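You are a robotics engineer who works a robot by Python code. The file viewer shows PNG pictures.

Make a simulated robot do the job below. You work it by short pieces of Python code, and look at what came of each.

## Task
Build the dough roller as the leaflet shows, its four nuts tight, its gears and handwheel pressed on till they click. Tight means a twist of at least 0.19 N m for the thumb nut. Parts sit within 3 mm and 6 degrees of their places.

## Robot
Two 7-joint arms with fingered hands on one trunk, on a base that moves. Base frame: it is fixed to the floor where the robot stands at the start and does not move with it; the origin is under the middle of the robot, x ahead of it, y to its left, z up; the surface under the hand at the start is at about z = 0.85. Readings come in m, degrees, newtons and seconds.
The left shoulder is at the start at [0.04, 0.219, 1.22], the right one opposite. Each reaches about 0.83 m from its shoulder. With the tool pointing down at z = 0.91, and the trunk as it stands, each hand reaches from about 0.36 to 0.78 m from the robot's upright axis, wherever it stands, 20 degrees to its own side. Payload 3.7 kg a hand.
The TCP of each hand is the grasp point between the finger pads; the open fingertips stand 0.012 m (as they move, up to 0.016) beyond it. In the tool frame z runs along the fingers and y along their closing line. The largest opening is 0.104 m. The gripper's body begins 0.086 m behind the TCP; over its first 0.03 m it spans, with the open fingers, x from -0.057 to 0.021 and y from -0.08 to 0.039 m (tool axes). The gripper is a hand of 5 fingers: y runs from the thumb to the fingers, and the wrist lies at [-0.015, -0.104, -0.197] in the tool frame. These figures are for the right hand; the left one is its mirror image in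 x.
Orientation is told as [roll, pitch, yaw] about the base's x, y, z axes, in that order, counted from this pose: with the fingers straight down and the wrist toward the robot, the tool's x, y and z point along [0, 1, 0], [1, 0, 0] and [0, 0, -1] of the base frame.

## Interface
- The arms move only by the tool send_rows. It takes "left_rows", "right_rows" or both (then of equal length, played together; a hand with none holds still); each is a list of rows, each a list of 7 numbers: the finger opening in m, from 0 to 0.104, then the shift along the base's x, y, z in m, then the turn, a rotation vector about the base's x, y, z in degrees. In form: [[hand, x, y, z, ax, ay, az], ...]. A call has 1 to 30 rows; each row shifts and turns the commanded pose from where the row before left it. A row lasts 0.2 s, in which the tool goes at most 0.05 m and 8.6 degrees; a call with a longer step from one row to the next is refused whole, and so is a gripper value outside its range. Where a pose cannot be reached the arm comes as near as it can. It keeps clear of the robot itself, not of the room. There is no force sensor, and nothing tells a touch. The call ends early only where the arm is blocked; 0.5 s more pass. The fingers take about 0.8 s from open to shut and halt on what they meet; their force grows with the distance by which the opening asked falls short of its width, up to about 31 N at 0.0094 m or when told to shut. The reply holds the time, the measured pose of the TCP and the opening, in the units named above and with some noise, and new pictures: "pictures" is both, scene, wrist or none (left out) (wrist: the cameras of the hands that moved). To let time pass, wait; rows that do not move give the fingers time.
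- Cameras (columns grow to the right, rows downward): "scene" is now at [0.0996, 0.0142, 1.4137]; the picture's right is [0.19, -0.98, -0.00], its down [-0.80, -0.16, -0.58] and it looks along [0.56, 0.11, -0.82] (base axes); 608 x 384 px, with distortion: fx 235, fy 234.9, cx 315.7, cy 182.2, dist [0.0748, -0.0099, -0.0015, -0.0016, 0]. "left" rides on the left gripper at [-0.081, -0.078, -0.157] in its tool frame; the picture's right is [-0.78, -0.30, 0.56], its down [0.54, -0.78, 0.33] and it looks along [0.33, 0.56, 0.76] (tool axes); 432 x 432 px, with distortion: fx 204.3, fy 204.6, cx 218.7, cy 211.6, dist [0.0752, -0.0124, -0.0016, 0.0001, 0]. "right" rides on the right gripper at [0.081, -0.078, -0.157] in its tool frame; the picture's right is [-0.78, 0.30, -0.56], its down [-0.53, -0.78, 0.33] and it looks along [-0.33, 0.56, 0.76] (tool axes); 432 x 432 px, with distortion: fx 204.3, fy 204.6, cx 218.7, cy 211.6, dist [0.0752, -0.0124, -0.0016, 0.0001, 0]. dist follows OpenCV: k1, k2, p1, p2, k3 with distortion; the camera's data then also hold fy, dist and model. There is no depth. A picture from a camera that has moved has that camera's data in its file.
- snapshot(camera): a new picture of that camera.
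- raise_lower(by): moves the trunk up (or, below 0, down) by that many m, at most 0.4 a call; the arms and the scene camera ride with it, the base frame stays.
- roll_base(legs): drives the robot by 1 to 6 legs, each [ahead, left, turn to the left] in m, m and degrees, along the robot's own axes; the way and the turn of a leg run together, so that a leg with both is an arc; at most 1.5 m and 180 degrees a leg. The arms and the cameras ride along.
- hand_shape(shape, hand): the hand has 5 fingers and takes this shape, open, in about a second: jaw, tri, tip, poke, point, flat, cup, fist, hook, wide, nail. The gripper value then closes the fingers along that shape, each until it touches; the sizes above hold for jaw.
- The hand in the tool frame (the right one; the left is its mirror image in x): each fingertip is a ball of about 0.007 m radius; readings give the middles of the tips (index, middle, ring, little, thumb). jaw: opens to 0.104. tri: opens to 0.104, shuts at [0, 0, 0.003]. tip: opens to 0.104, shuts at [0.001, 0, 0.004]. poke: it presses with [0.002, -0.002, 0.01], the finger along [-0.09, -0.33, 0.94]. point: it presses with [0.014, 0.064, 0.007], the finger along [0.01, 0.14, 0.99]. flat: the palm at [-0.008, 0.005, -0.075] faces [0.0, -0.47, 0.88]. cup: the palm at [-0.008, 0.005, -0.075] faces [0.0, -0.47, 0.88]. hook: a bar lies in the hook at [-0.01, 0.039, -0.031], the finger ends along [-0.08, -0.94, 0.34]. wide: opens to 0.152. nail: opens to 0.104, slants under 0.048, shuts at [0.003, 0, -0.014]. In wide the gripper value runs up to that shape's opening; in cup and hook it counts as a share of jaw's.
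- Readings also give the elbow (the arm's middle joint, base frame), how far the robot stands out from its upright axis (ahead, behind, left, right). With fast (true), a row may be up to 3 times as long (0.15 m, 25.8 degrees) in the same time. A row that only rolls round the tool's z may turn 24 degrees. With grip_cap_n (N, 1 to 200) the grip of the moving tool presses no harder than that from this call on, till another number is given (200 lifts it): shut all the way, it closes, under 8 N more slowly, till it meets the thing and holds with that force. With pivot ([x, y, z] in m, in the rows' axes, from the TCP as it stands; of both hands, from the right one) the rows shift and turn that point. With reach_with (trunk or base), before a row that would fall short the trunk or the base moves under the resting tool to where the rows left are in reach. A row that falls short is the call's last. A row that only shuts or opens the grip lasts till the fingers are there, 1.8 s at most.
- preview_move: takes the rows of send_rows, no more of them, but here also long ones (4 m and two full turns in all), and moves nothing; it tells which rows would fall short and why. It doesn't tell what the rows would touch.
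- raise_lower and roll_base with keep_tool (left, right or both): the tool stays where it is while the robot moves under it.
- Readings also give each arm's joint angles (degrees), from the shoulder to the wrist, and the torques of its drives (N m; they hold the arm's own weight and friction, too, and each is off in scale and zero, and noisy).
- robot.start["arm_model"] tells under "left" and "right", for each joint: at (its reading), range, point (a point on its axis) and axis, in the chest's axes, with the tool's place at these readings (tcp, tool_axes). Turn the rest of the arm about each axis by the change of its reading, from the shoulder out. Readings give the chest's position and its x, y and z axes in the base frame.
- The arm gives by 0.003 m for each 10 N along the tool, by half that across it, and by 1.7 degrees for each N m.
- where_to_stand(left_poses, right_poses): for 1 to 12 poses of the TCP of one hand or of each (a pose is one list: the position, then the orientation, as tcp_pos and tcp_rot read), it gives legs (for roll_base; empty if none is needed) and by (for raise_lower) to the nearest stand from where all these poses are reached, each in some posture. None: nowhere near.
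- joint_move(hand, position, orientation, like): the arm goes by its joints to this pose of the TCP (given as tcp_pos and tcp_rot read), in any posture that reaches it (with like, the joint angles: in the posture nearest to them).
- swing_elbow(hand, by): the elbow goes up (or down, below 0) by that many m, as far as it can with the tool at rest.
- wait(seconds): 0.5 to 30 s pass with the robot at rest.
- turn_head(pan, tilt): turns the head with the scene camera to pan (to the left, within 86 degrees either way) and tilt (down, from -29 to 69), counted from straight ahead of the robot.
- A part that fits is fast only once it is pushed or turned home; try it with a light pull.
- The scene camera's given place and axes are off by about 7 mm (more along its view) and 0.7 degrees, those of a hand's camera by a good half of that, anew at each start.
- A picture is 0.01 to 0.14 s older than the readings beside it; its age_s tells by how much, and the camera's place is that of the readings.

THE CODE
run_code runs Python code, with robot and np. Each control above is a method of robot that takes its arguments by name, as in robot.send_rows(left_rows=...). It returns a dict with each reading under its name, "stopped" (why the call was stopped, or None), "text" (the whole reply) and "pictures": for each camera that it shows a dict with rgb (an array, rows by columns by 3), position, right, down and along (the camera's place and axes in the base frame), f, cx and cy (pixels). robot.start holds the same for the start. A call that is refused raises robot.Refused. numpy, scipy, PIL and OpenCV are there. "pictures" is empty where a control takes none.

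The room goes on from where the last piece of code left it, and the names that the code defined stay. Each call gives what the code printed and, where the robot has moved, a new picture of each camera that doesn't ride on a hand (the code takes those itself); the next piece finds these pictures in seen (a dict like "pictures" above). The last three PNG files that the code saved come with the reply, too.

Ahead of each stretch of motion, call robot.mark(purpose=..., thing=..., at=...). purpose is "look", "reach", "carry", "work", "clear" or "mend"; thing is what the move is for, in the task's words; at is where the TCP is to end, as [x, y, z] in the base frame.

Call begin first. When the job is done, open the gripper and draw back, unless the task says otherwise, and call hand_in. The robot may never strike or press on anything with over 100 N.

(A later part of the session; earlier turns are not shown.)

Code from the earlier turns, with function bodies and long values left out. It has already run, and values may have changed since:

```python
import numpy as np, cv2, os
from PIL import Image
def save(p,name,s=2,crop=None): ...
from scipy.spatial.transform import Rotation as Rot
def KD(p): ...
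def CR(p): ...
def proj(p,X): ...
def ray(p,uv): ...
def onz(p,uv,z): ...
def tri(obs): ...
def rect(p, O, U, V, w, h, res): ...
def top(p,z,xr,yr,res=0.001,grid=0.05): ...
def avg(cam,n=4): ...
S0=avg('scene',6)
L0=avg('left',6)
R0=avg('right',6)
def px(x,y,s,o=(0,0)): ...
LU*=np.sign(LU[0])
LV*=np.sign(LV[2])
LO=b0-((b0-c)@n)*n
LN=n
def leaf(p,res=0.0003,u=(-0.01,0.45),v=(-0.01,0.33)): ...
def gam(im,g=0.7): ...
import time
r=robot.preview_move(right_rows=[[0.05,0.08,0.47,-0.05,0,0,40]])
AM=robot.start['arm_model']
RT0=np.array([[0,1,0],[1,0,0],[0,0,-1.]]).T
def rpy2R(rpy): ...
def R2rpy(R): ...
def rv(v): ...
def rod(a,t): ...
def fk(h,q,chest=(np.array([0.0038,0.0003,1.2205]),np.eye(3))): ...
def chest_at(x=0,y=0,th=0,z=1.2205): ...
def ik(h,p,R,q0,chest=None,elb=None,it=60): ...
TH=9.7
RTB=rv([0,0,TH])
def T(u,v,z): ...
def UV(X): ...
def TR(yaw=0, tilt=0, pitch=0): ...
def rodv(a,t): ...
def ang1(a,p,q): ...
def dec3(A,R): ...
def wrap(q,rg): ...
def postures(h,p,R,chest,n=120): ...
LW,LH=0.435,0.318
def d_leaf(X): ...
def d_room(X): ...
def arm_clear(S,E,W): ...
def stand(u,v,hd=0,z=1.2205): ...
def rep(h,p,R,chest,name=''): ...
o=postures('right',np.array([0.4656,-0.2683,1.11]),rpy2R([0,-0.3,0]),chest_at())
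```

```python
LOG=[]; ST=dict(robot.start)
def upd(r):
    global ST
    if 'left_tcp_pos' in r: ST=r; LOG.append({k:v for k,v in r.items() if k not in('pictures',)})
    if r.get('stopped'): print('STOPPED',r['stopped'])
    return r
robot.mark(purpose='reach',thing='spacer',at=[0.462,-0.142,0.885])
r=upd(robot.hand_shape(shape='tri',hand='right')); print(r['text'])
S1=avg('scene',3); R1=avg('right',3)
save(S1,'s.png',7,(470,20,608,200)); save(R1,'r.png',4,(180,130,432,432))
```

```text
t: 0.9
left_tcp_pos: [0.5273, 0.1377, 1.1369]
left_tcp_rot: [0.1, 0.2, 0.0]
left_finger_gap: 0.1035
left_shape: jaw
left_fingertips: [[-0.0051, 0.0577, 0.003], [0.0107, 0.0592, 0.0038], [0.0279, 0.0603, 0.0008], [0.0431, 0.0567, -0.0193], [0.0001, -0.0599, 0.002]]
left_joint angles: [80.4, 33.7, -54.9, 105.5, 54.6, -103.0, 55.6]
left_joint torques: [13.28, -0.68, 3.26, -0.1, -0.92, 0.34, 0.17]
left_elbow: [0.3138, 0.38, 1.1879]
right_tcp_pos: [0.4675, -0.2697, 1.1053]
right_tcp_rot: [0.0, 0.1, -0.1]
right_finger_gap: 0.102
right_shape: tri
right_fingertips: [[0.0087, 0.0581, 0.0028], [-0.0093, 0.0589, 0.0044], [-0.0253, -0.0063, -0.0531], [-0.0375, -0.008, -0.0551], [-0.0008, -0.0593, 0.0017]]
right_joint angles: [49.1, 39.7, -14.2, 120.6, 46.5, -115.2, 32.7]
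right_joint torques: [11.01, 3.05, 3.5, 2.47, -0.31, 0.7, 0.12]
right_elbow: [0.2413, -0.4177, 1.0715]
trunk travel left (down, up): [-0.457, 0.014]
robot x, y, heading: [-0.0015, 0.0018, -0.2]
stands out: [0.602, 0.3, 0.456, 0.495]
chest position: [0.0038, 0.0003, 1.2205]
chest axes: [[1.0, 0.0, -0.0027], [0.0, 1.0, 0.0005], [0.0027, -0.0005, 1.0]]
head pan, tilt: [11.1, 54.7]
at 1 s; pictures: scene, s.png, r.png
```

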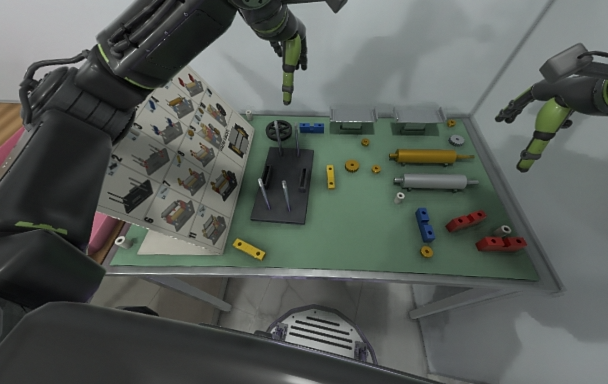

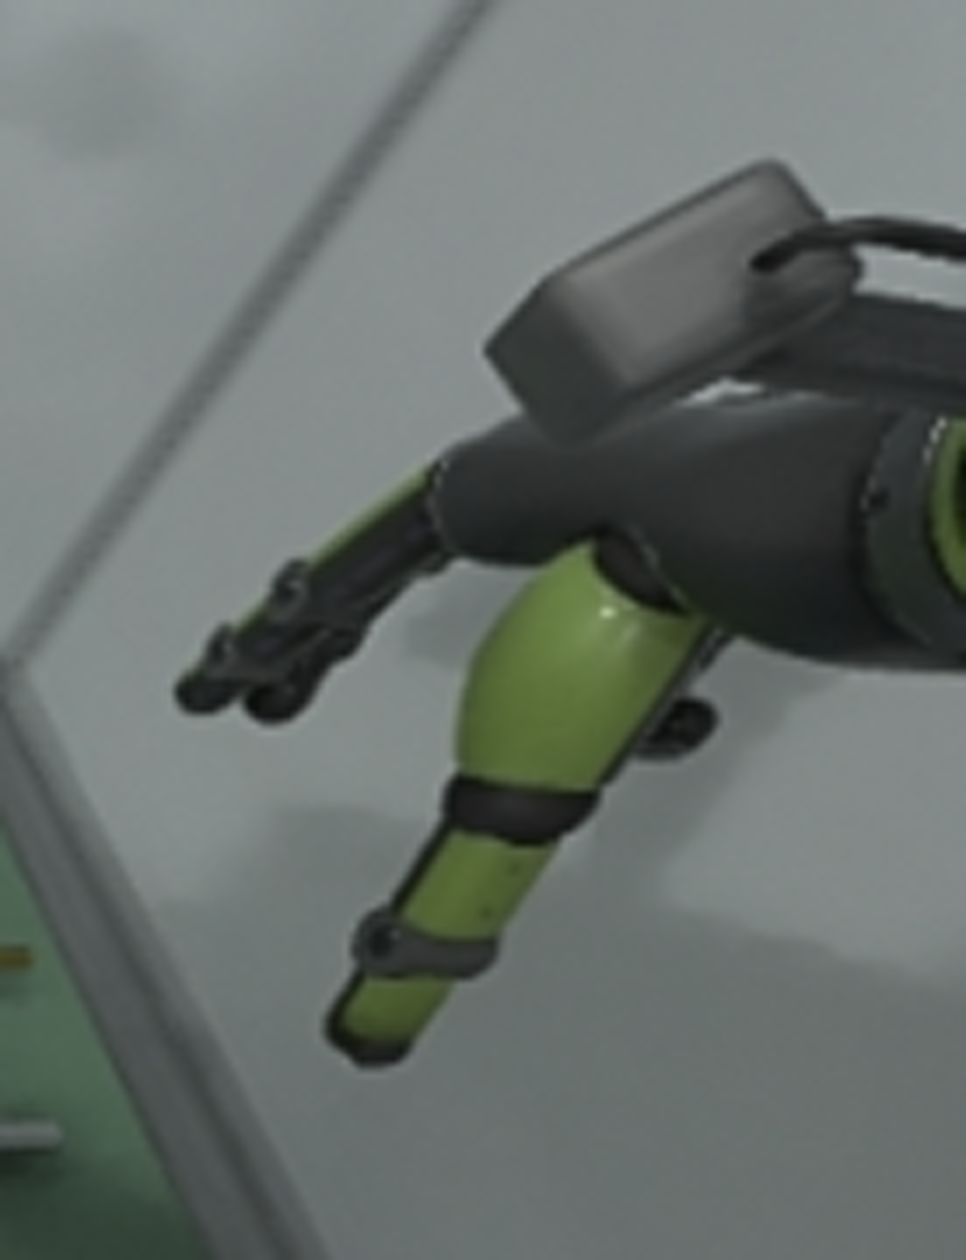

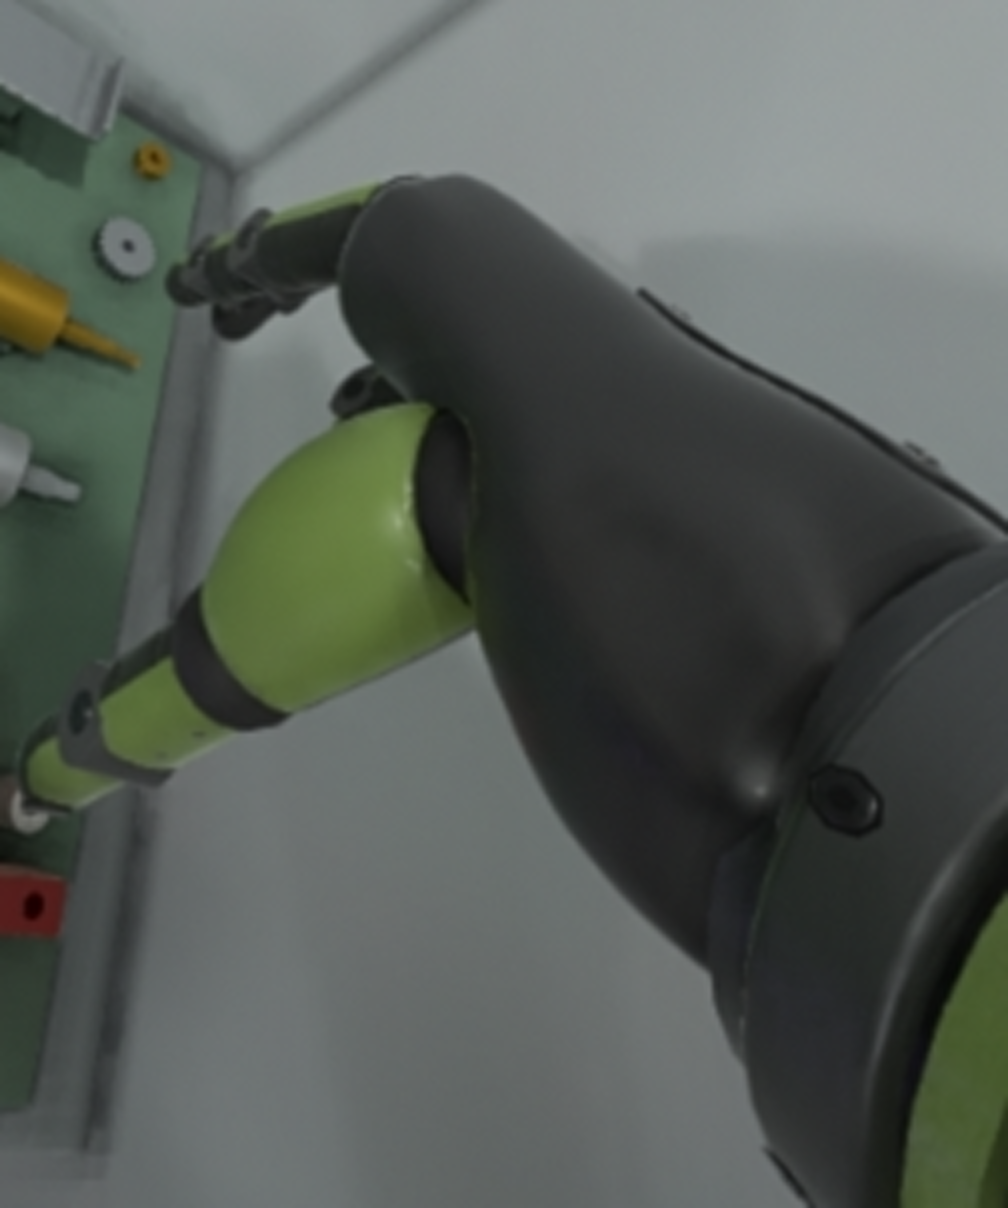

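```python
src=r'''
from scipy.ndimage import map_coordinates, gaussian_filter, gaussian_filter1d
ND=120
if 'DIM' not in globals():
    DIM={'one':0}; DV=np.zeros(ND); DV[0]=1; D0=DV.copy(); DS=np.zeros(ND)
    CAL={c:np.zeros(6) for c in ('scene','left','right')}; PICS=[]; INST={}; WORLD={}; MODELS={}
def D(name,val=None,sig=0.003):
    if name not in DIM:
        DIM[name]=len(DIM); DV[DIM[name]]=val; D0[DIM[name]]=val; DS[DIM[name]]=sig
    e=np.zeros(ND); e[DIM[name]]=1; return e
def dv(name): return DV[DIM[name]]
def setd(name,val,sig=None):
    DV[DIM[name]]=val; D0[DIM[name]]=val
    if sig is not None: DS[DIM[name]]=sig
ONE=D('one'); Z0=np.zeros(ND)
def V3(x,y,z): return np.array([a*ONE if np.isscalar(a) else a for a in (x,y,z)])
def box(lo,hi,edges=True): return dict(k='box',lo=V3(*lo),hi=V3(*hi),edges=edges)
def cyl(c,ax,r,l,edges=True,rims=(1,1),sil=True): return dict(k='cyl',c=V3(*c),ax=ax,r=r*ONE if np.isscalar(r) else r,l=l*ONE if np.isscalar(l) else l,edges=edges,rims=rims,sil=sil)
def hole(c,ax,r,sg=1): return dict(k='hole',c=V3(*c),ax=ax,r=r*ONE if np.isscalar(r) else r,sg=sg,edges=True)
def seg(a,b): return dict(k='seg',a=V3(*a),b=V3(*b),edges=True)
def cal(p):
    d=CAL[p['cam']]+p.get('d',0); R=CR(p); q=dict(p); q['position']=p['position']+R.T@d[:3]; R2=(R.T@Rot.from_rotvec(d[3:]).as_matrix()).T
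    q['right'],q['down'],q['along']=R2; return q
def tool(st,h): return np.array(st[h+'_tcp_pos'],float),rpy2R(st[h+'_tcp_rot'])
def ipose(I,p=None):
    """pose of an instance in the base frame; held ones ride with the hand of the picture's readings"""
    t=I['t'].copy(); R=I['R']
    if I.get('hand'):
        a,B=(p['tools'][I['hand']] if p is not None else TOOL(I['hand'])); return a+B@t,B@R
    if I.get('par'):
        a,B=ipose(INST[I['par']],p); return a+B@t,B@R
    t[2]+=dv('zt'); return t,R
def hand_caps(st,h):
    a,B=tool(st,h); s=np.array([1 if h=='right' else -1,1,1]); F=np.array(st[h+'_fingertips'])*s; return [(a+B@(np.array(x)*s),a+B@(np.array(y)*s),r) for x,y,r in hand_local(F)]
def hand_local(F):
    C=[]
    for i,mc in enumerate([(0.009,0.016,-0.074),(-0.010,0.018,-0.074),(-0.028,0.014,-0.076),(-0.045,0.008,-0.081)]):
        mc=np.array(mc); L=0.090 if i<3 else 0.08; d=F[i]-mc; n=np.linalg.norm(d); e=d/n; o=np.array([0,e[2],-e[1]])
        k=mc+d*0.52+o*min(0.034,0.75*np.sqrt(max(0,(L/2)**2-(n/2)**2))); C+=[(mc,k,0.0105),(k,F[i],0.008)]
    tb=np.array([0.0,-0.032,-0.083]); d=F[4]-tb; n=np.linalg.norm(d); e=d/n; o=np.array([0,-e[2],e[1]]); k=tb+d*0.5+o*0.55*np.sqrt(max(0,0.045**2-(n/2)**2))
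    C+=[(tb,tb+(k-tb)*0.6,0.017),(tb,k,0.0115),(k,F[4],0.009)]
    for x in (0.005,-0.018,-0.040): C.append(((x,0.010,-0.084),(x*0.5-0.008,-0.042,-0.120),0.019))
    C.append(((0.002,-0.04,-0.10),(-0.015,-0.052,-0.128),0.024))
    C.append(((-0.015,-0.055,-0.132),(-0.015,-0.104,-0.197),0.036))
    C.append(((0.084,-0.084,-0.167),(0.085,-0.085,-0.168),0.03)); C.append(((0.08,-0.09,-0.18),(0.0,-0.075,-0.16),0.012))
    return C
def st_chest(st): 
    U,_,Vt=np.linalg.svd(np.array(st['chest axes']).T); return np.array(st['chest position']),U@Vt
def robot_caps(st,cam=None):
    C=[]
    for h in ('left','right'):
        c=hand_caps(st,h); C+=c[:-2] if cam==h else c
        _,_,Ps,_=fk(h,st[h+'_joint angles'],st_chest(st)); C+=[(Ps[1],Ps[3],0.065),(Ps[3],Ps[5]+(Ps[3]-Ps[5])*0.3,0.06),(Ps[3],Ps[5],0.045)]
    return C
def occ_caps(o,X,C,mar=0.002):
    d=X-o; L=np.linalg.norm(d,axis=1); d=d/L[:,None]; bad=np.zeros(len(X),bool)
    for a,b,r in C:
        n=max(2,int(np.linalg.norm(b-a)/(0.6*r))+1); P=a+np.linspace(0,1,n)[:,None]*(b-a)-o; t=np.clip(d@P.T,0,L[:,None]); 
        bad|=(((P*P).sum(1)[None]-2*t*(d@P.T)+t*t)<(r+mar)**2).any(1)
    return bad
def occ_prim(o,X,pr,e=0.0004):
    d=X-o; d=np.where(np.abs(d)<1e-12,1e-12,d)
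    if pr['k']=='box':
        lo=pr['lo']@DV+e; hi=pr['hi']@DV-e; a=(lo-o)/d; b=(hi-o)/d; t0=np.minimum(a,b).max(1); t1=np.maximum(a,b).min(1)
    elif pr['k']=='cyl':
        c=pr['c']@DV; ax=pr['ax']; i=[(ax+1)%3,(ax+2)%3]; r=pr['r']@DV-e; l=pr['l']@DV; oo=(o-c)[i]; dd=d[:,i]; A=(dd*dd).sum(1); B=dd@oo; Cc=oo@oo-r*r; ds=B*B-A*Cc; sq=np.sqrt(np.maximum(ds,0))
        a=(c[ax]+e-o[ax])/d[:,ax]; b=(c[ax]+l-e-o[ax])/d[:,ax]; t0=np.maximum((-B-sq)/A,np.minimum(a,b)); t1=np.where(ds>0,np.minimum((-B+sq)/A,np.maximum(a,b)),-1)
    else: return np.zeros(len(X),bool)
    return (t0<t1)&(t0<1)&(t1>0)
E3=np.eye(3)
def prim_edges(pr,o,step):
    Cs=[];Ts=[]
    def line(a,b):
        d=(b-a)@DV; L=np.linalg.norm(d)
        if L<1.6*step: return
        n=max(1,min(40,int(L/step)-1)); s=np.linspace(0.8*step/L,1-0.8*step/L,n) if n>1 else np.array([.5]); Cs.append(a+s[:,None,None]*(b-a)); Ts.append(np.tile(d/L,(n,1)))
    def circ(c,ax,r,keep):
        n=int(np.clip(2*np.pi*(r@DV)/step*1.5,12,48)); t=np.arange(n)*2*np.pi/n; N=np.cos(t)[:,None]*E3[(ax+1)%3]+np.sin(t)[:,None]*E3[(ax+2)%3]
        Cc=c+N[:,:,None]*r; k=keep(Cc@DV,N); Cs.append(Cc[k]); Ts.append(np.cross(E3[ax],N)[k])
    if not pr['edges']: pass
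    elif pr['k']=='seg': line(pr['a'],pr['b'])
    elif pr['k']=='box':
        B=[pr['lo'],pr['hi']]; fr=[o<pr['lo']@DV,o>pr['hi']@DV]
        for ax in range(3):
            i,j=(ax+1)%3,(ax+2)%3
            for a in (0,1):
                for b in (0,1):
                    if fr[a][i] or fr[b][j]:
                        A=B[0].copy(); A[i]=B[a][i]; A[j]=B[b][j]; A2=A.copy(); A2[ax]=B[1][ax]; line(A,A2)
    elif pr['k']=='hole':
        if (o-pr['c']@DV)[pr['ax']]*pr['sg']>0: circ(pr['c'],pr['ax'],pr['r'],lambda X,N:np.ones(len(X),bool))
    else:
        ax=pr['ax']; c0=pr['c']; c1=c0.copy(); c1[ax]=c1[ax]+pr['l']
        for c,sg,on in ((c0,-1,pr['rims'][0]),(c1,1,pr['rims'][1])):
            if on: circ(c,ax,pr['r'],lambda X,N:((o-X)[:,ax]*sg>0)|(((o-X)*N).sum(1)>0))
        w=o-c0@DV; w[ax]=0; dd=np.linalg.norm(w); r=pr['r']@DV
        if dd>r*1.01 and pr['sil']:
            w/=dd; ca=r/dd
            for sg in (1,-1):
                N=w*ca+sg*np.cross(E3[ax],w)*np.sqrt(1-ca*ca); line(c0+N[:,None]*pr['r'],c1+N[:,None]*pr['r'])
    return Cs,Ts
def vis_edges(p,names=None,spx=2.5):
    q=cal(p); o=q['position']; poses={n:ipose(INST[n],p) for n in p['inst']}; out=[]
    if 'caps' not in p: p['caps']=robot_caps(p['st'],p['cam'])
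    H,W=p['rgb'].shape[:2]
    for n in p['inst']:
        if names is not None and n not in names: continue
        t,R=poses[n]; ol=R.T@(o-t); step=spx*np.linalg.norm(ol)/p['f']; Cs=[];Ts=[]
        for pr in MODELS[INST[n]['m']]:
            a,b=prim_edges(pr,ol,step); Cs+=a; Ts+=b
        if not Cs: continue
        Cc=np.concatenate(Cs); Tn=np.concatenate(Ts)@R.T; X=(Cc@DV)@R.T+t; uv=proj(q,X); k=(uv[:,0]>4)&(uv[:,0]<W-5)&(uv[:,1]>4)&(uv[:,1]<H-5)
        if not k.any(): continue
        Cc,Tn,X=Cc[k],Tn[k],X[k]; bad=occ_caps(o,X,p['caps'],p.get('mar',0.002))
        for m in p['inst']:
            t2,R2=poses[m]
            for pr in MODELS[INST[m]['m']]: bad|=occ_prim(R2.T@(o-t2),(X-t2)@R2,pr)
        if n!='leaf':
            dn=(X-o)@LN; s=((LO-o)@LN)/np.where(np.abs(dn)<1e-9,1e-9,dn); Y=o+s[:,None]*(X-o)-LO; bad|=(s>0)&(s<1)&(Y@LU>-0.003)&(Y@LU<LW+0.003)&(Y@LV>0)&(Y@LV<LH+0.003)
        k=~bad
        if k.any(): out.append((n,Cc[k],Tn[k],X[k]))
    return out
def measure(p,X,Tn,rng):
    q=cal(p); uv=proj(q,X); t=proj(q,X+1e-4*Tn)-uv; t/=np.linalg.norm(t,axis=1)[:,None]+1e-12; nr=np.c_[-t[:,1],t[:,0]]
    if 'sp' not in p:
        from scipy.ndimage import spline_filter
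        im=(p['rgb'].astype(np.float32)/255)**1.0; p['sp']=[spline_filter(im[...,c],3,output=np.float32) for c in range(3)]
    s=np.arange(-rng-1,rng+1.01,0.2); pts=uv[:,None,None,:]+s[None,:,None,None]*nr[:,None,None,:]+np.array([-.6,0,.6])[None,None,:,None]*t[:,None,None,:]
    pf=np.stack([map_coordinates(c,[pts[...,1],pts[...,0]],order=3,prefilter=False,mode='nearest').mean(2) for c in p['sp']],-1)
    g=np.linalg.norm(gaussian_filter1d(pf,1.8,axis=1,order=1,mode='nearest'),axis=2)/0.2
    pk=np.zeros_like(g,bool); pk[:,1:-1]=(g[:,1:-1]>=g[:,:-2])&(g[:,1:-1]>g[:,2:]); pk&=np.abs(s)[None]<=rng
    sc=np.where(pk,np.sqrt(g)*np.exp(-0.5*(s/(0.7*rng))**2)[None],0); i=np.clip(sc.argmax(1),1,len(s)-2); a=np.arange(len(X))
    den=g[a,i-1]-2*g[a,i]+g[a,i+1]; off=s[i]+0.2*np.clip(0.5*(g[a,i-1]-g[a,i+1])/np.where(np.abs(den)<1e-9,-1e-9,den),-1,1)
    ok=(sc.max(1)>0)&(g[a,i]>0.018); return uv+off[:,None]*nr,nr,np.clip(g[a,i]/0.08,0,1)*ok
def skew(v):
    K=np.zeros(v.shape[:-1]+(3,3)); K[...,0,1]=-v[...,2];K[...,0,2]=v[...,1];K[...,1,0]=v[...,2];K[...,1,2]=-v[...,0];K[...,2,0]=-v[...,1];K[...,2,1]=v[...,0]; return K
CSIG={'scene':np.r_[.006,.006,.01,[np.radians(.6)]*3],'left':np.r_[.003,.003,.005,[np.radians(.4)]*3],'right':np.r_[.003,.003,.005,[np.radians(.4)]*3]}
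PSIG=np.r_[[0.00015]*3,[np.radians(0.03)]*3]
def fit(pics,free,dims=(),cams=(),rngs=(3,2,1.2,1.2),use=None,picd=False,verb=True,sig=0.6):
    """free: instances whose pose is fitted (I['sig'] gives the allowed freedom, in the parent's axes)"""
    dims=list(DIM)[1:] if dims=='all' else list(dims); di=[DIM[d] for d in dims if DS[DIM[d]]>0]; idx={}; n=len(di)
    for c in cams: idx['c'+c]=n; n+=6
    for f in free: idx[f]=n; n+=6
    if picd:
        for p in pics: idx[p['id']]=n; n+=6; p.setdefault('d',np.zeros(6))
    names=set(free) if use is None else set(use)|set(free)
    for rng in rngs:
        M=[]
        for p in pics:
            for nm,Cc,Tn,X in vis_edges(p,names):
                m,nr,w=measure(p,X,Tn,rng); k=w>0
                if k.any(): M.append((p,nm,Cc[k],m[k],nr[k],w[k]))
        for inner in range(3):
            A=np.zeros((n,n)); b=np.zeros(n); stats={}
            for p,nm,Cc,m,nr,w in M:
                I=INST[nm]; t,R=ipose(I,p); q=cal(p); X=(Cc@DV)@R.T+t; uv=proj(q,X); r=((uv-m)*nr).sum(1)
                G=np.stack([((proj(q,X+1e-5*e)-uv)*nr).sum(1)/1e-5 for e in E3],1); cols=[];Js=[]
                if di:
                    Jd=np.einsum('ni,nij->nj',G@R,Cc[:,:,di]); root=I
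                    while root.get('par'): root=INST[root['par']]
                    if DIM['zt'] in di and not root.get('hand'): Jd[:,di.index(DIM['zt'])]+=G[:,2]
                    cols+=list(range(len(di))); Js.append(Jd)
                Rc=CR(q); Gc=G@Rc.T; Xc=(X-q['position'])@Rc.T; Jc=np.c_[-Gc,np.cross(Gc,Xc)]
                for key in ('c'+p['cam'],p['id']):
                    if key in idx: cols+=list(range(idx[key],idx[key]+6)); Js.append(Jc)
                k=nm
                while k:
                    Ik=INST[k]
                    if k in idx:
                        tk,Rk=ipose(Ik,p); B=Rk@Ik['R'].T@Ik.get('ax',E3); cols+=list(range(idx[k],idx[k]+6)); Js.append(np.c_[G@B,np.cross(X-tk,G)@B])
                    k=Ik.get('par')
                ww=w/(1+(r/(0.25*rng))**2)/sig**2
                if Js: J=np.hstack(Js); A[np.ix_(cols,cols)]+=J.T@(J*ww[:,None]); b[cols]+=J.T@(ww*r)
                stats.setdefault(nm,[]).append(r)
            def prior(i,x,s): s=np.maximum(s,1e-7); A[i,i]+=1/s**2; b[i]+=x/s**2
            if di: prior(np.arange(len(di)),(DV-D0)[di],DS[di])
            for c in cams: prior(idx['c'+c]+np.arange(6),CAL[c],CSIG[c])
            for f in free:
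                I=INST[f]; B=I.get('ax',E3); prior(idx[f]+np.arange(6),np.r_[B.T@(I['t']-I['t0']),B.T@Rot.from_matrix(I['R']@I['R0'].T).as_rotvec()],I['sig'])
            if picd:
                for p in pics: prior(idx[p['id']]+np.arange(6),p['d'],PSIG*p.get('loose',1))
            x=-np.linalg.solve(A,b); DV[di]+=x[:len(di)]
            for c in cams: CAL[c]=CAL[c]+x[idx['c'+c]:][:6]
            for f in free:
                I=INST[f]; B=I.get('ax',E3); d=x[idx[f]:][:6]; I['t']=I['t']+B@d[:3]; I['R']=Rot.from_rotvec(B@d[3:]).as_matrix()@I['R']
            if picd:
                for p in pics: p['d']=p['d']+x[idx[p['id']]:][:6]
    sd=np.sqrt(np.diag(np.linalg.inv(A)))
    if verb:
        if di: print('dims',' '.join('%s=%.1f(%.1f)'%(list(DIM)[i],DV[i]*1e3,sd[j]*1e3) for j,i in enumerate(di)))
        for c in cams: print(c,(CAL[c][:3]*1e3).round(1),np.degrees(CAL[c][3:]).round(2),'sd',(sd[idx['c'+c]:][:3]*1e3).round(1),np.degrees(sd[idx['c'+c]+3:][:3]).round(2))
        for f in free:
            if verb is not True and f not in verb: continue
            r=np.concatenate(stats.get(f,[np.zeros(0)])); t,R=ipose(INST[f],pics[-1])
            print(f,'uvz',(UV(t)*1e3).round(1),'rpy',Rot.from_matrix(RTB.T@R).as_euler('xyz',degrees=True).round(1),'sd',(sd[idx[f]:][:3]*1e3).round(2),np.degrees(sd[idx[f]+3:][:3]).round(1),'n',len(r),'mad %.2f'%(np.median(np.abs(r)) if len(r) else 0))
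def inst(name,m,u,v,yaw=0,z=0,sig=(.01,.01,0,0,0,10),part=None,**kw):
    t=T(u,v,z); R=rv([0,0,TH+yaw]); s=np.r_[sig[:3],np.radians(sig[3:])]
    INST[name]=dict(m=m,t=t,R=R,t0=t.copy(),R0=R.copy(),sig=s,ax=RTB,**kw); WORLD[part or name]=name
def reg(p,cam,st=None):
    st=st or ST; p['cam']=cam; p['st']={k:v for k,v in st.items() if k not in('pictures','text')}; p['inst']=list(WORLD.values()); p['id']='p%d'%len(PICS)
    p['tools']={h:tool(st,h) for h in ('left','right')}; PICS.append(p); return p
def TOOL(h): return tool(ST,h)
def overlay(p,s=4,crop=None,names=None,g=0.75,caps=False,c=None,half=40,draw=True):
    q=cal(p); H,W=p['rgb'].shape[:2]
    if c is not None:
        a=proj(q,c)[0]; x0=int(np.clip(a[0]-half,0,W-2*half)); y0=int(np.clip(a[1]-half,0,H-2*half)); crop=(x0,y0,x0+2*half,y0+2*half)
    x0,y0,x1,y1=crop or (0,0,W,H); im=cv2.resize(np.ascontiguousarray(p['rgb'][y0:y1,x0:x1]),None,fx=s,fy=s,interpolation=cv2.INTER_CUBIC); im=gam(im,g).copy()
    f=lambda uv:np.round(((uv-[x0,y0])+.5)*s-.5).astype(int)
    if draw:
        for nm,Cc,Tn,X in vis_edges(p,names,spx=1.5):
            for a in f(proj(q,X)): cv2.circle(im,(int(a[0]),int(a[1])),1,(255,0,255),-1)
    if caps:
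        for a,b,r in robot_caps(p['st'],p['cam']):
            for X in (a,b):
                z=(X-q['position'])@q['along']; uv=proj(q,X)[0]
                if z>r*1.3 and uv[0]>-500: a2=f(uv); cv2.circle(im,(int(a2[0]),int(a2[1])),int(r/z*p['f']*s),(0,255,255),1)
    return im
def show(name,*ims):
    h=max(i.shape[0] for i in ims); Image.fromarray(np.hstack([np.pad(i,((0,h-i.shape[0]),(0,4),(0,0))) for i in ims])).save(name)
'''
open('fitlib.py','w').write(src); exec(src)
D('zt',0.855,0.01)
def bar(H,nw,nd,W):
    L=D('barL',0.080); sw=D('sw',0.052); rh=D('rh',0.005)
    m=[box((-L/2,-W/2,0),(L/2,W/2,H-nd),False)] if nd is not None else []
    if nd is None: m=[box((-L/2,-W/2,0),(L/2,W/2,H))]
    else:
        m+=[box((-L/2,-W/2,0),(-nw/2,W/2,H),False),box((nw/2,-W/2,0),(L/2,W/2,H),False)]
        for s in (1,-1):
            m+=[seg((-L/2,s*W/2,0),(L/2,s*W/2,0)),seg((s*L/2,-W/2,0),(s*L/2,W/2,0)),seg((s*L/2,-W/2,H),(s*L/2,W/2,H)),seg((s*nw/2,-W/2,H),(s*nw/2,W/2,H))]
            for t in (1,-1): m+=[seg((s*nw/2,t*W/2,H),(s*L/2,t*W/2,H)),seg((s*L/2,t*W/2,0),(s*L/2,t*W/2,H))]
    return m+[hole((s*sw/2,0,H),2,rh) for s in (1,-1)]
MODELS['blue']=bar(D('blueH',0.030),D('nw',0.014),D('nd',0.012),D('barW',0.018))
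MODELS['red']=bar(D('redH',0.040),D('nw'),D('nd'),D('barW'))
MODELS['cap']=bar(D('capH',0.014,0.006),None,None,D('capW',0.016))
MODELS['spacer']=[cyl((0,0,0),2,D('spR',0.010),D('spH',0.030)),hole((0,0,D('spH')),2,D('spr',0.005))]
MODELS['nut']=[cyl((0,0,0),2,D('nutR',0.013),D('nutH',0.012),rims=(0,1),sil=False),hole((0,0,D('nutH')),2,D('nutr',0.004))]
MODELS['gear']=[cyl((0,0,0),2,D('gearR',0.02),D('gearH',0.012),rims=(0,0),sil=False),hole((0,0,D('gearH')),2,D('gearr',0.004))]
bL,bW,bH,sl,sw,rs,sH=D('bL',0.26,.01),D('bW',0.14,.01),D('bH',0.010),D('sl',0.18,.01),D('sw'),D('rs',0.004),D('sH',0.15,.01)
MODELS['base']=[box((-bL/2,-bW/2,0),(bL/2,bW/2,bH))]+[cyl((a*sl/2,b*sw/2,bH),2,rs,sH-bH,rims=(0,1)) for a in (1,-1) for b in (1,-1)]
def pick(uv,z): return UV(onz(S0,uv,z))[:2]
def barinit(name,m,a,b,z):
    A=pick(px(*a,3),z); B=pick(px(*b,3),z); d=B-A; print(name,(A+B)/2,np.linalg.norm(d)); inst(name,m,*((A+B)/2),yaw=np.degrees(np.arctan2(d[1],d[0])))
barinit('blue1','blue',(1288,698),(1270,637),0.885); barinit('blue2','blue',(959,375),(910,374),0.885)
barinit('red1','red',(1439,644),(1382,662),0.895); barinit('red2','red',(1557,723),(1480,722),0.895)
barinit('cap1','cap',(993,549),(990,506),0.872); barinit('cap2','cap',(774,761),(718,732),0.872)
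for n,a in dict(spA=(1202,586),spB=(1517,688),spC=(746,337),spD=(359,721)).items(): inst(n,'spacer',*pick(px(*a,3),0.886),sig=(.01,.01,0,0,0,0))
for n,a in dict(nutA=(1128,504),nutB=(1097,423),nutC=(1280,753),nutD=(1356,366)).items(): inst(n,'nut',*pick(px(*a,3),0.869),sig=(.01,.01,0,0,0,0))
for n,a in dict(gearG=(1056,494),gearS=(1372,417)).items(): inst(n,'gear',*pick(px(*a,3),0.869),sig=(.01,.01,0,0,0,0))
cs=np.array([pick(px(*a,3),0.866) for a in [(753,656),(915,668),(941,450),(808,443)]]); print(cs); inst('base','base',*cs.mean(0),yaw=-3.5)
for p,c in ((S0,'scene'),(L0,'left'),(R0,'right')): reg(p,c,robot.start)
show('s.png',overlay(S0,4,(100,80,560,290))); show('l.png',overlay(L0,3,caps=True)); show('r.png',overlay(R0,3,caps=True))
```

```text
blue1 [ 0.3608 -0.2633] 0.05360592307091387
blue2 [0.7049 0.0273] 0.05398497376150944
red1 [ 0.3713 -0.363 ] 0.05179720922423668
red2 [ 0.3166 -0.4188] 0.05338896629675042
cap1 [ 0.5065 -0.034 ] 0.05144882373983183
cap2 [0.2889 0.1594] 0.05243790563200515
[[0.3688 0.1703]
 [0.3603 0.032 ]
 [0.6108 0.0175]
 [0.6169 0.1579]]
at 1 s; pictures: s.png, l.png, r.png
```

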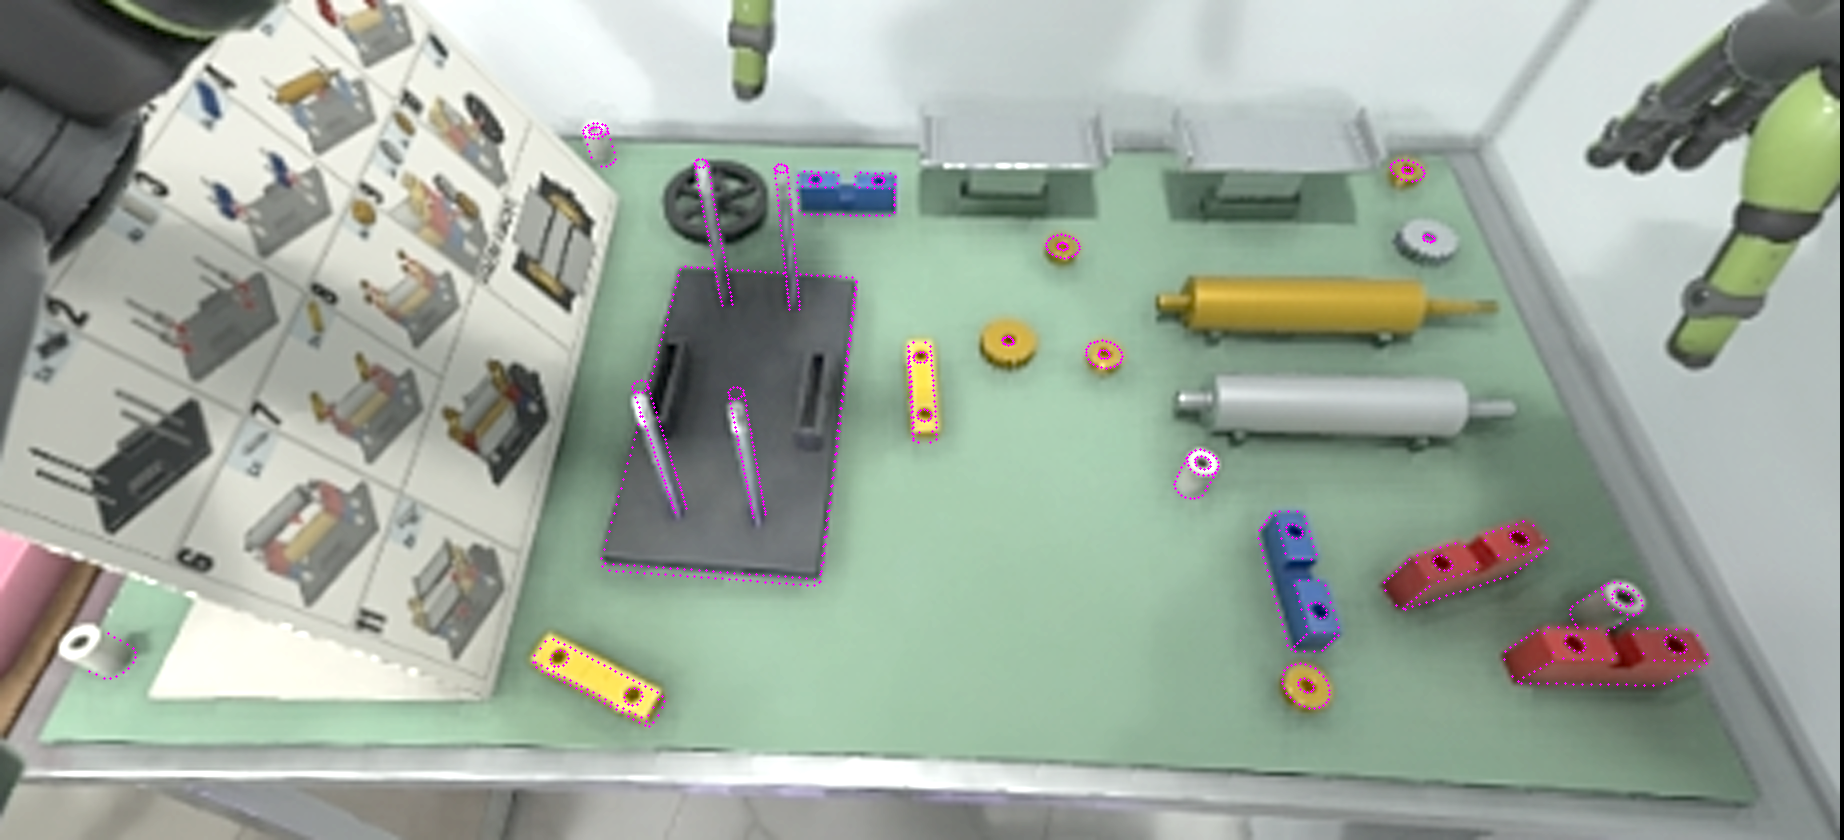

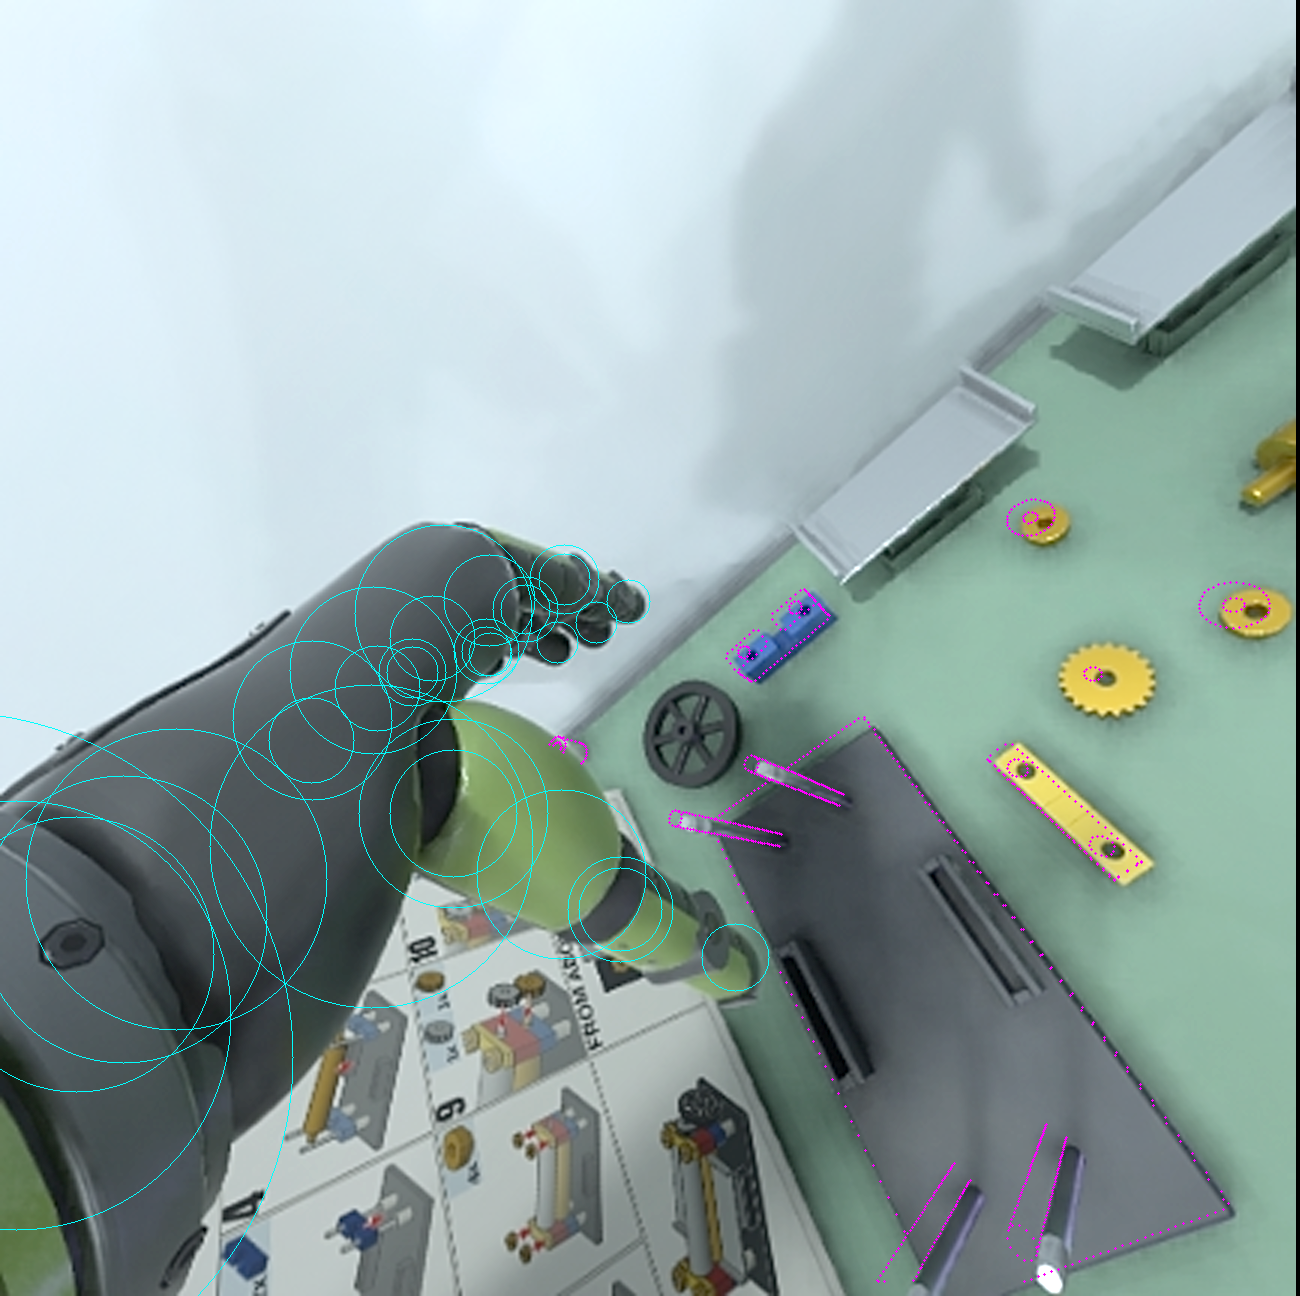

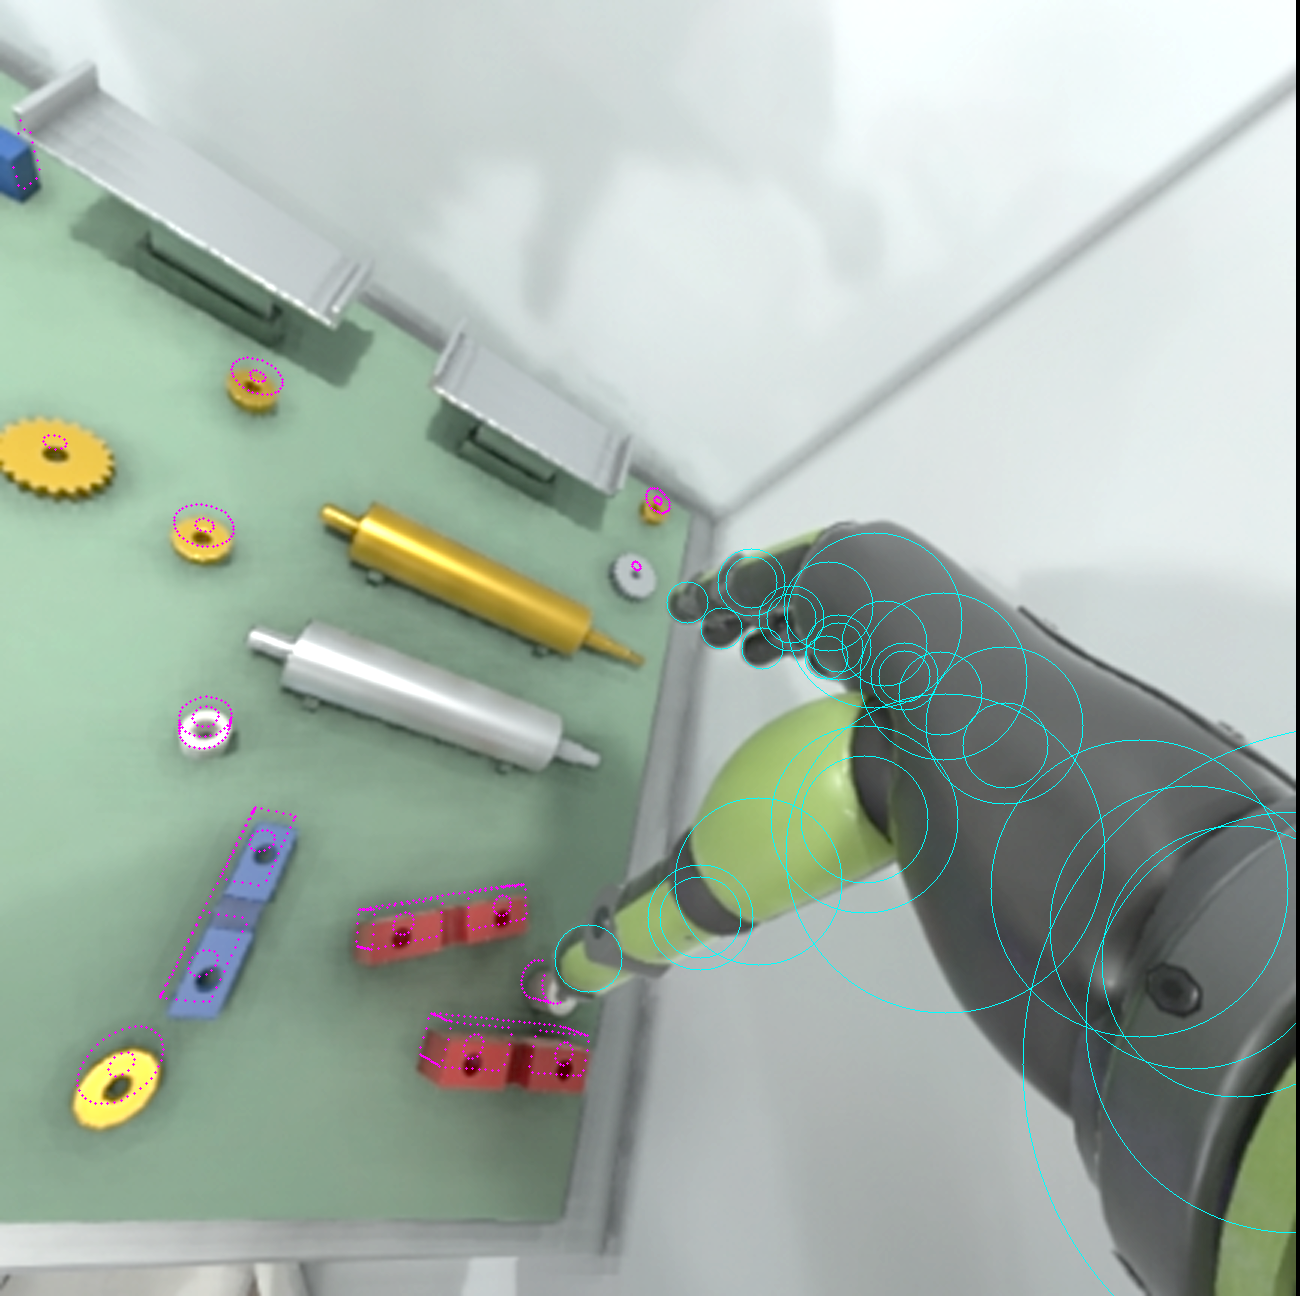

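```python
src=open('fitlib.py').read()
src=src.replace("verb=True,sig=0.6):","verb=True,sig=0.6,pts=()):")
src=src.replace("""        for p in pics:
            for nm,Cc,Tn,X in vis_edges(p,names):""","""        for p,nm,c,uv in pts: M.append((p,nm,np.array([V3(*c)]*2),np.array([uv]*2,float),np.eye(2),np.ones(2)))
        for p in (pics if rng<20 else []):
            for nm,Cc,Tn,X in vis_edges(p,names):""")
src=src.replace("tb=np.array([0.0,-0.032,-0.083])","tb=np.array([0.0,-0.026,-0.078])")
src=src.replace("C.append(((-0.015,-0.055,-0.132),(-0.015,-0.104,-0.197),0.036))","C.append(((-0.015,-0.055,-0.132),(-0.015,-0.104,-0.197),0.034))")
open('fitlib.py','w').write(src); exec(src)
P_=[]
def hp(n,s): return (s*D('sw')/2,0,D(n))
def addp(nm,c,S=None,L=None,R=None):
    for p,a,s in ((S0,S,3),(L0,L,2),(R0,R,2)):
        if a is not None: P_.append((p,nm,c,px(*a,s)))
addp('gearG',(0,0,D('gearH')),(1056,494),(737,452),(37,302)); addp('gearS',(0,0,D('gearH')),(1372,417),None,(423,383))
nh=(0,0,D('nutH'))
addp('nutA',nh,(1128,504),(838,407),(134,359)); addp('nutB',nh,(1097,423),(697,348),(169,258)); addp('nutC',nh,(1280,753),None,(78,725)); addp('nutD',nh,(1356,366),None,(437,339))
addp('spA',(0,0,D('spH')),(1202,586),None,(137,487))
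addp('cap1',hp('capH',1),(990,506),(683,513)); addp('cap1',hp('capH',-1),(993,549),(741,567))
addp('blue1',hp('blueH',1),(1270,637),None,(177,569)); addp('blue1',hp('blueH',-1),(1288,698),None,(139,652))
addp('blue2',hp('blueH',1),(910,374),(501,437)); addp('blue2',hp('blueH',-1),(959,375),(536,407))
addp('red1',hp('redH',1),(1382,662),None,(267,625)); addp('red1',hp('redH',-1),(1439,644),None,(334,612))
addp('red2',hp('redH',1),(1480,722),None,(315,709)); addp('red2',hp('redH',-1),(1557,723),None,(376,713))
addp('base',(-sl/2,-sw/2,sH),(852,545),(701,852)); addp('base',(sl/2,sw/2,sH),(828,365),(458,549)); addp('base',(sl/2,-sw/2,sH),(888,368),(509,513)); addp('base',(-sl/2,sw/2,sH),(780,540))
addp('base',(-bL/2,-bW/2,bH),(915,668),(823,808)); addp('base',(bL/2,-bW/2,bH),(941,450),(582,485)); addp('base',(-bL/2,bW/2,bH),(753,656)); addp('base',(bL/2,bW/2,bH),(808,443))
addp('base',(-sl/2,-sw/2,bH),(867,630),(716,771)); addp('base',(-sl/2,sw/2,bH),(808,625),(650,797)); addp('base',(sl/2,sw/2,bH),(843,465),(521,561)); addp('base',(sl/2,-sw/2,bH),(894,467),(564,535))
for n,a in dict(spB=(1517,688),spC=(746,337),spD=(359,721)).items(): addp(n,(0,0,D('spH')),a)
addp('cap2',hp('capH',1),(718,732)); addp('cap2',hp('capH',-1),(774,761))
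t0=time.time()
fit(PICS,list(INST),'all',CAL.keys(),rngs=(30,20),pts=P_,verb=[])
fit(PICS,list(INST),'all',CAL.keys(),rngs=(2,1.5,1.2,1.2,1.0)); print(time.time()-t0)
show('s.png',overlay(S0,4,(100,80,560,290))); show('l.png',overlay(L0,5,(190,140,432,432))); show('r.png',overlay(R0,4,(0,30,250,410)))
```

```text
dims zt=852.0(3.7) blueH=27.6(0.5) nw=13.6(0.5) nd=12.0(3.0) barW=18.0(0.2) barL=80.7(0.6) sw=52.9(0.4) rh=4.5(0.1) redH=40.6(0.7) capH=11.2(1.1) capW=18.2(0.3) spR=9.6(0.1) spH=29.6(0.7) spr=4.7(0.2) nutR=12.4(0.1) nutH=14.0(0.6) nutr=4.2(0.1) gearR=20.0(3.0) gearH=11.8(0.9) gearr=4.5(0.2) bL=252.3(1.6) bW=142.4(0.9) bH=10.4(0.9) sl=187.4(1.2) rs=3.6(0.1) sH=144.0(1.2)
scene [-0.2 -1.8 -1.3] [-0.55  0.03  0.08] sd [2.3 2.4 3.2] [0.11 0.15 0.18]
left [-1.3 -2.6  4.2] [-0.35 -0.02 -0.09] sd [2.  1.8 2.5] [0.15 0.12 0.18]
right [-1.3 -1.5  1.1] [0.16 0.08 0.08] sd [2.1 1.9 2.6] [0.17 0.17 0.19]
blue1 uvz [ 358.1 -266.8  852. ] rpy [-0.  -0.   1.7] sd [1.86 1.86 0.  ] [0.  0.  0.4] n 131 mad 0.16
blue2 uvz [702.4  26.1 852. ] rpy [ 0.   0.  89.8] sd [2.54 2.15 0.  ] [0.  0.  0.6] n 123 mad 0.07
red1 uvz [ 368.  -364.1  852. ] rpy [ -0.   -0.  109.6] sd [1.97 2.22 0.  ] [0.  0.  0.3] n 147 mad 0.13
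red2 uvz [ 312.3 -420.2  852. ] rpy [-0. -0. 92.] sd [2.16 2.52 0.  ] [0.  0.  0.3] n 144 mad 0.14
cap1 uvz [506.6 -35.2 852. ] rpy [-0.  -0.   2.6] sd [1.86 1.74 0.  ] [0.  0.  0.4] n 126 mad 0.10
cap2 uvz [288.1 161.8 852. ] rpy [-0.   0.  64.9] sd [2.23 2.51 0.  ] [0.  0.  0.6] n 63 mad 0.13
spA uvz [ 433.1 -217.6  852. ] rpy [-0. -0.  0.] sd [1.78 1.72 0.  ] [0. 0. 0.] n 80 mad 0.13
spB uvz [ 346.1 -442.   852. ] rpy [-0. -0.  0.] sd [2.16 2.64 0.  ] [0. 0. 0.] n 48 mad 0.08
spC uvz [756.7 243.8 852. ] rpy [-0.  0. -0.] sd [3.18 3.14 0.  ] [0. 0. 0.] n 47 mad 0.28
spD uvz [299.5 447.1 852. ] rpy [ 0. -0. -0.] sd [3.03 4.1  0.  ] [0. 0. 0.] n 7 mad 0.15
nutA uvz [ 535.1 -169.6  852. ] rpy [-0. -0.  0.] sd [1.89 1.7  0.  ] [0. 0. 0.] n 88 mad 0.10
nutB uvz [ 644.3 -148.4  852. ] rpy [-0. -0.  0.] sd [2.25 1.83 0.  ] [0. 0. 0.] n 86 mad 0.14
nutC uvz [ 290.8 -255.4  852. ] rpy [-0. -0.  0.] sd [1.99 1.89 0.  ] [0. 0. 0.] n 64 mad 0.14
nutD uvz [ 735.3 -442.2  852. ] rpy [-0. -0.  0.] sd [3.06 2.86 0.  ] [0. 0. 0.] n 52 mad 0.16
gearG uvz [ 549.2 -100.   852. ] rpy [-0.  0. -0.] sd [1.94 1.71 0.  ] [0. 0. 0.] n 36 mad 0.07
gearS uvz [ 658.5 -437.7  852. ] rpy [0. 0. 0.] sd [2.79 2.8  0.  ] [0. 0. 0.] n 24 mad 0.09
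base uvz [486.6  95.  852. ] rpy [ 0.  -0.  -3.8] sd [1.97 2.12 0.  ] [0.  0.  0.2] n 656 mad 0.22
2.3951032161712646
at 1 s; pictures: s.png, l.png, r.png
```

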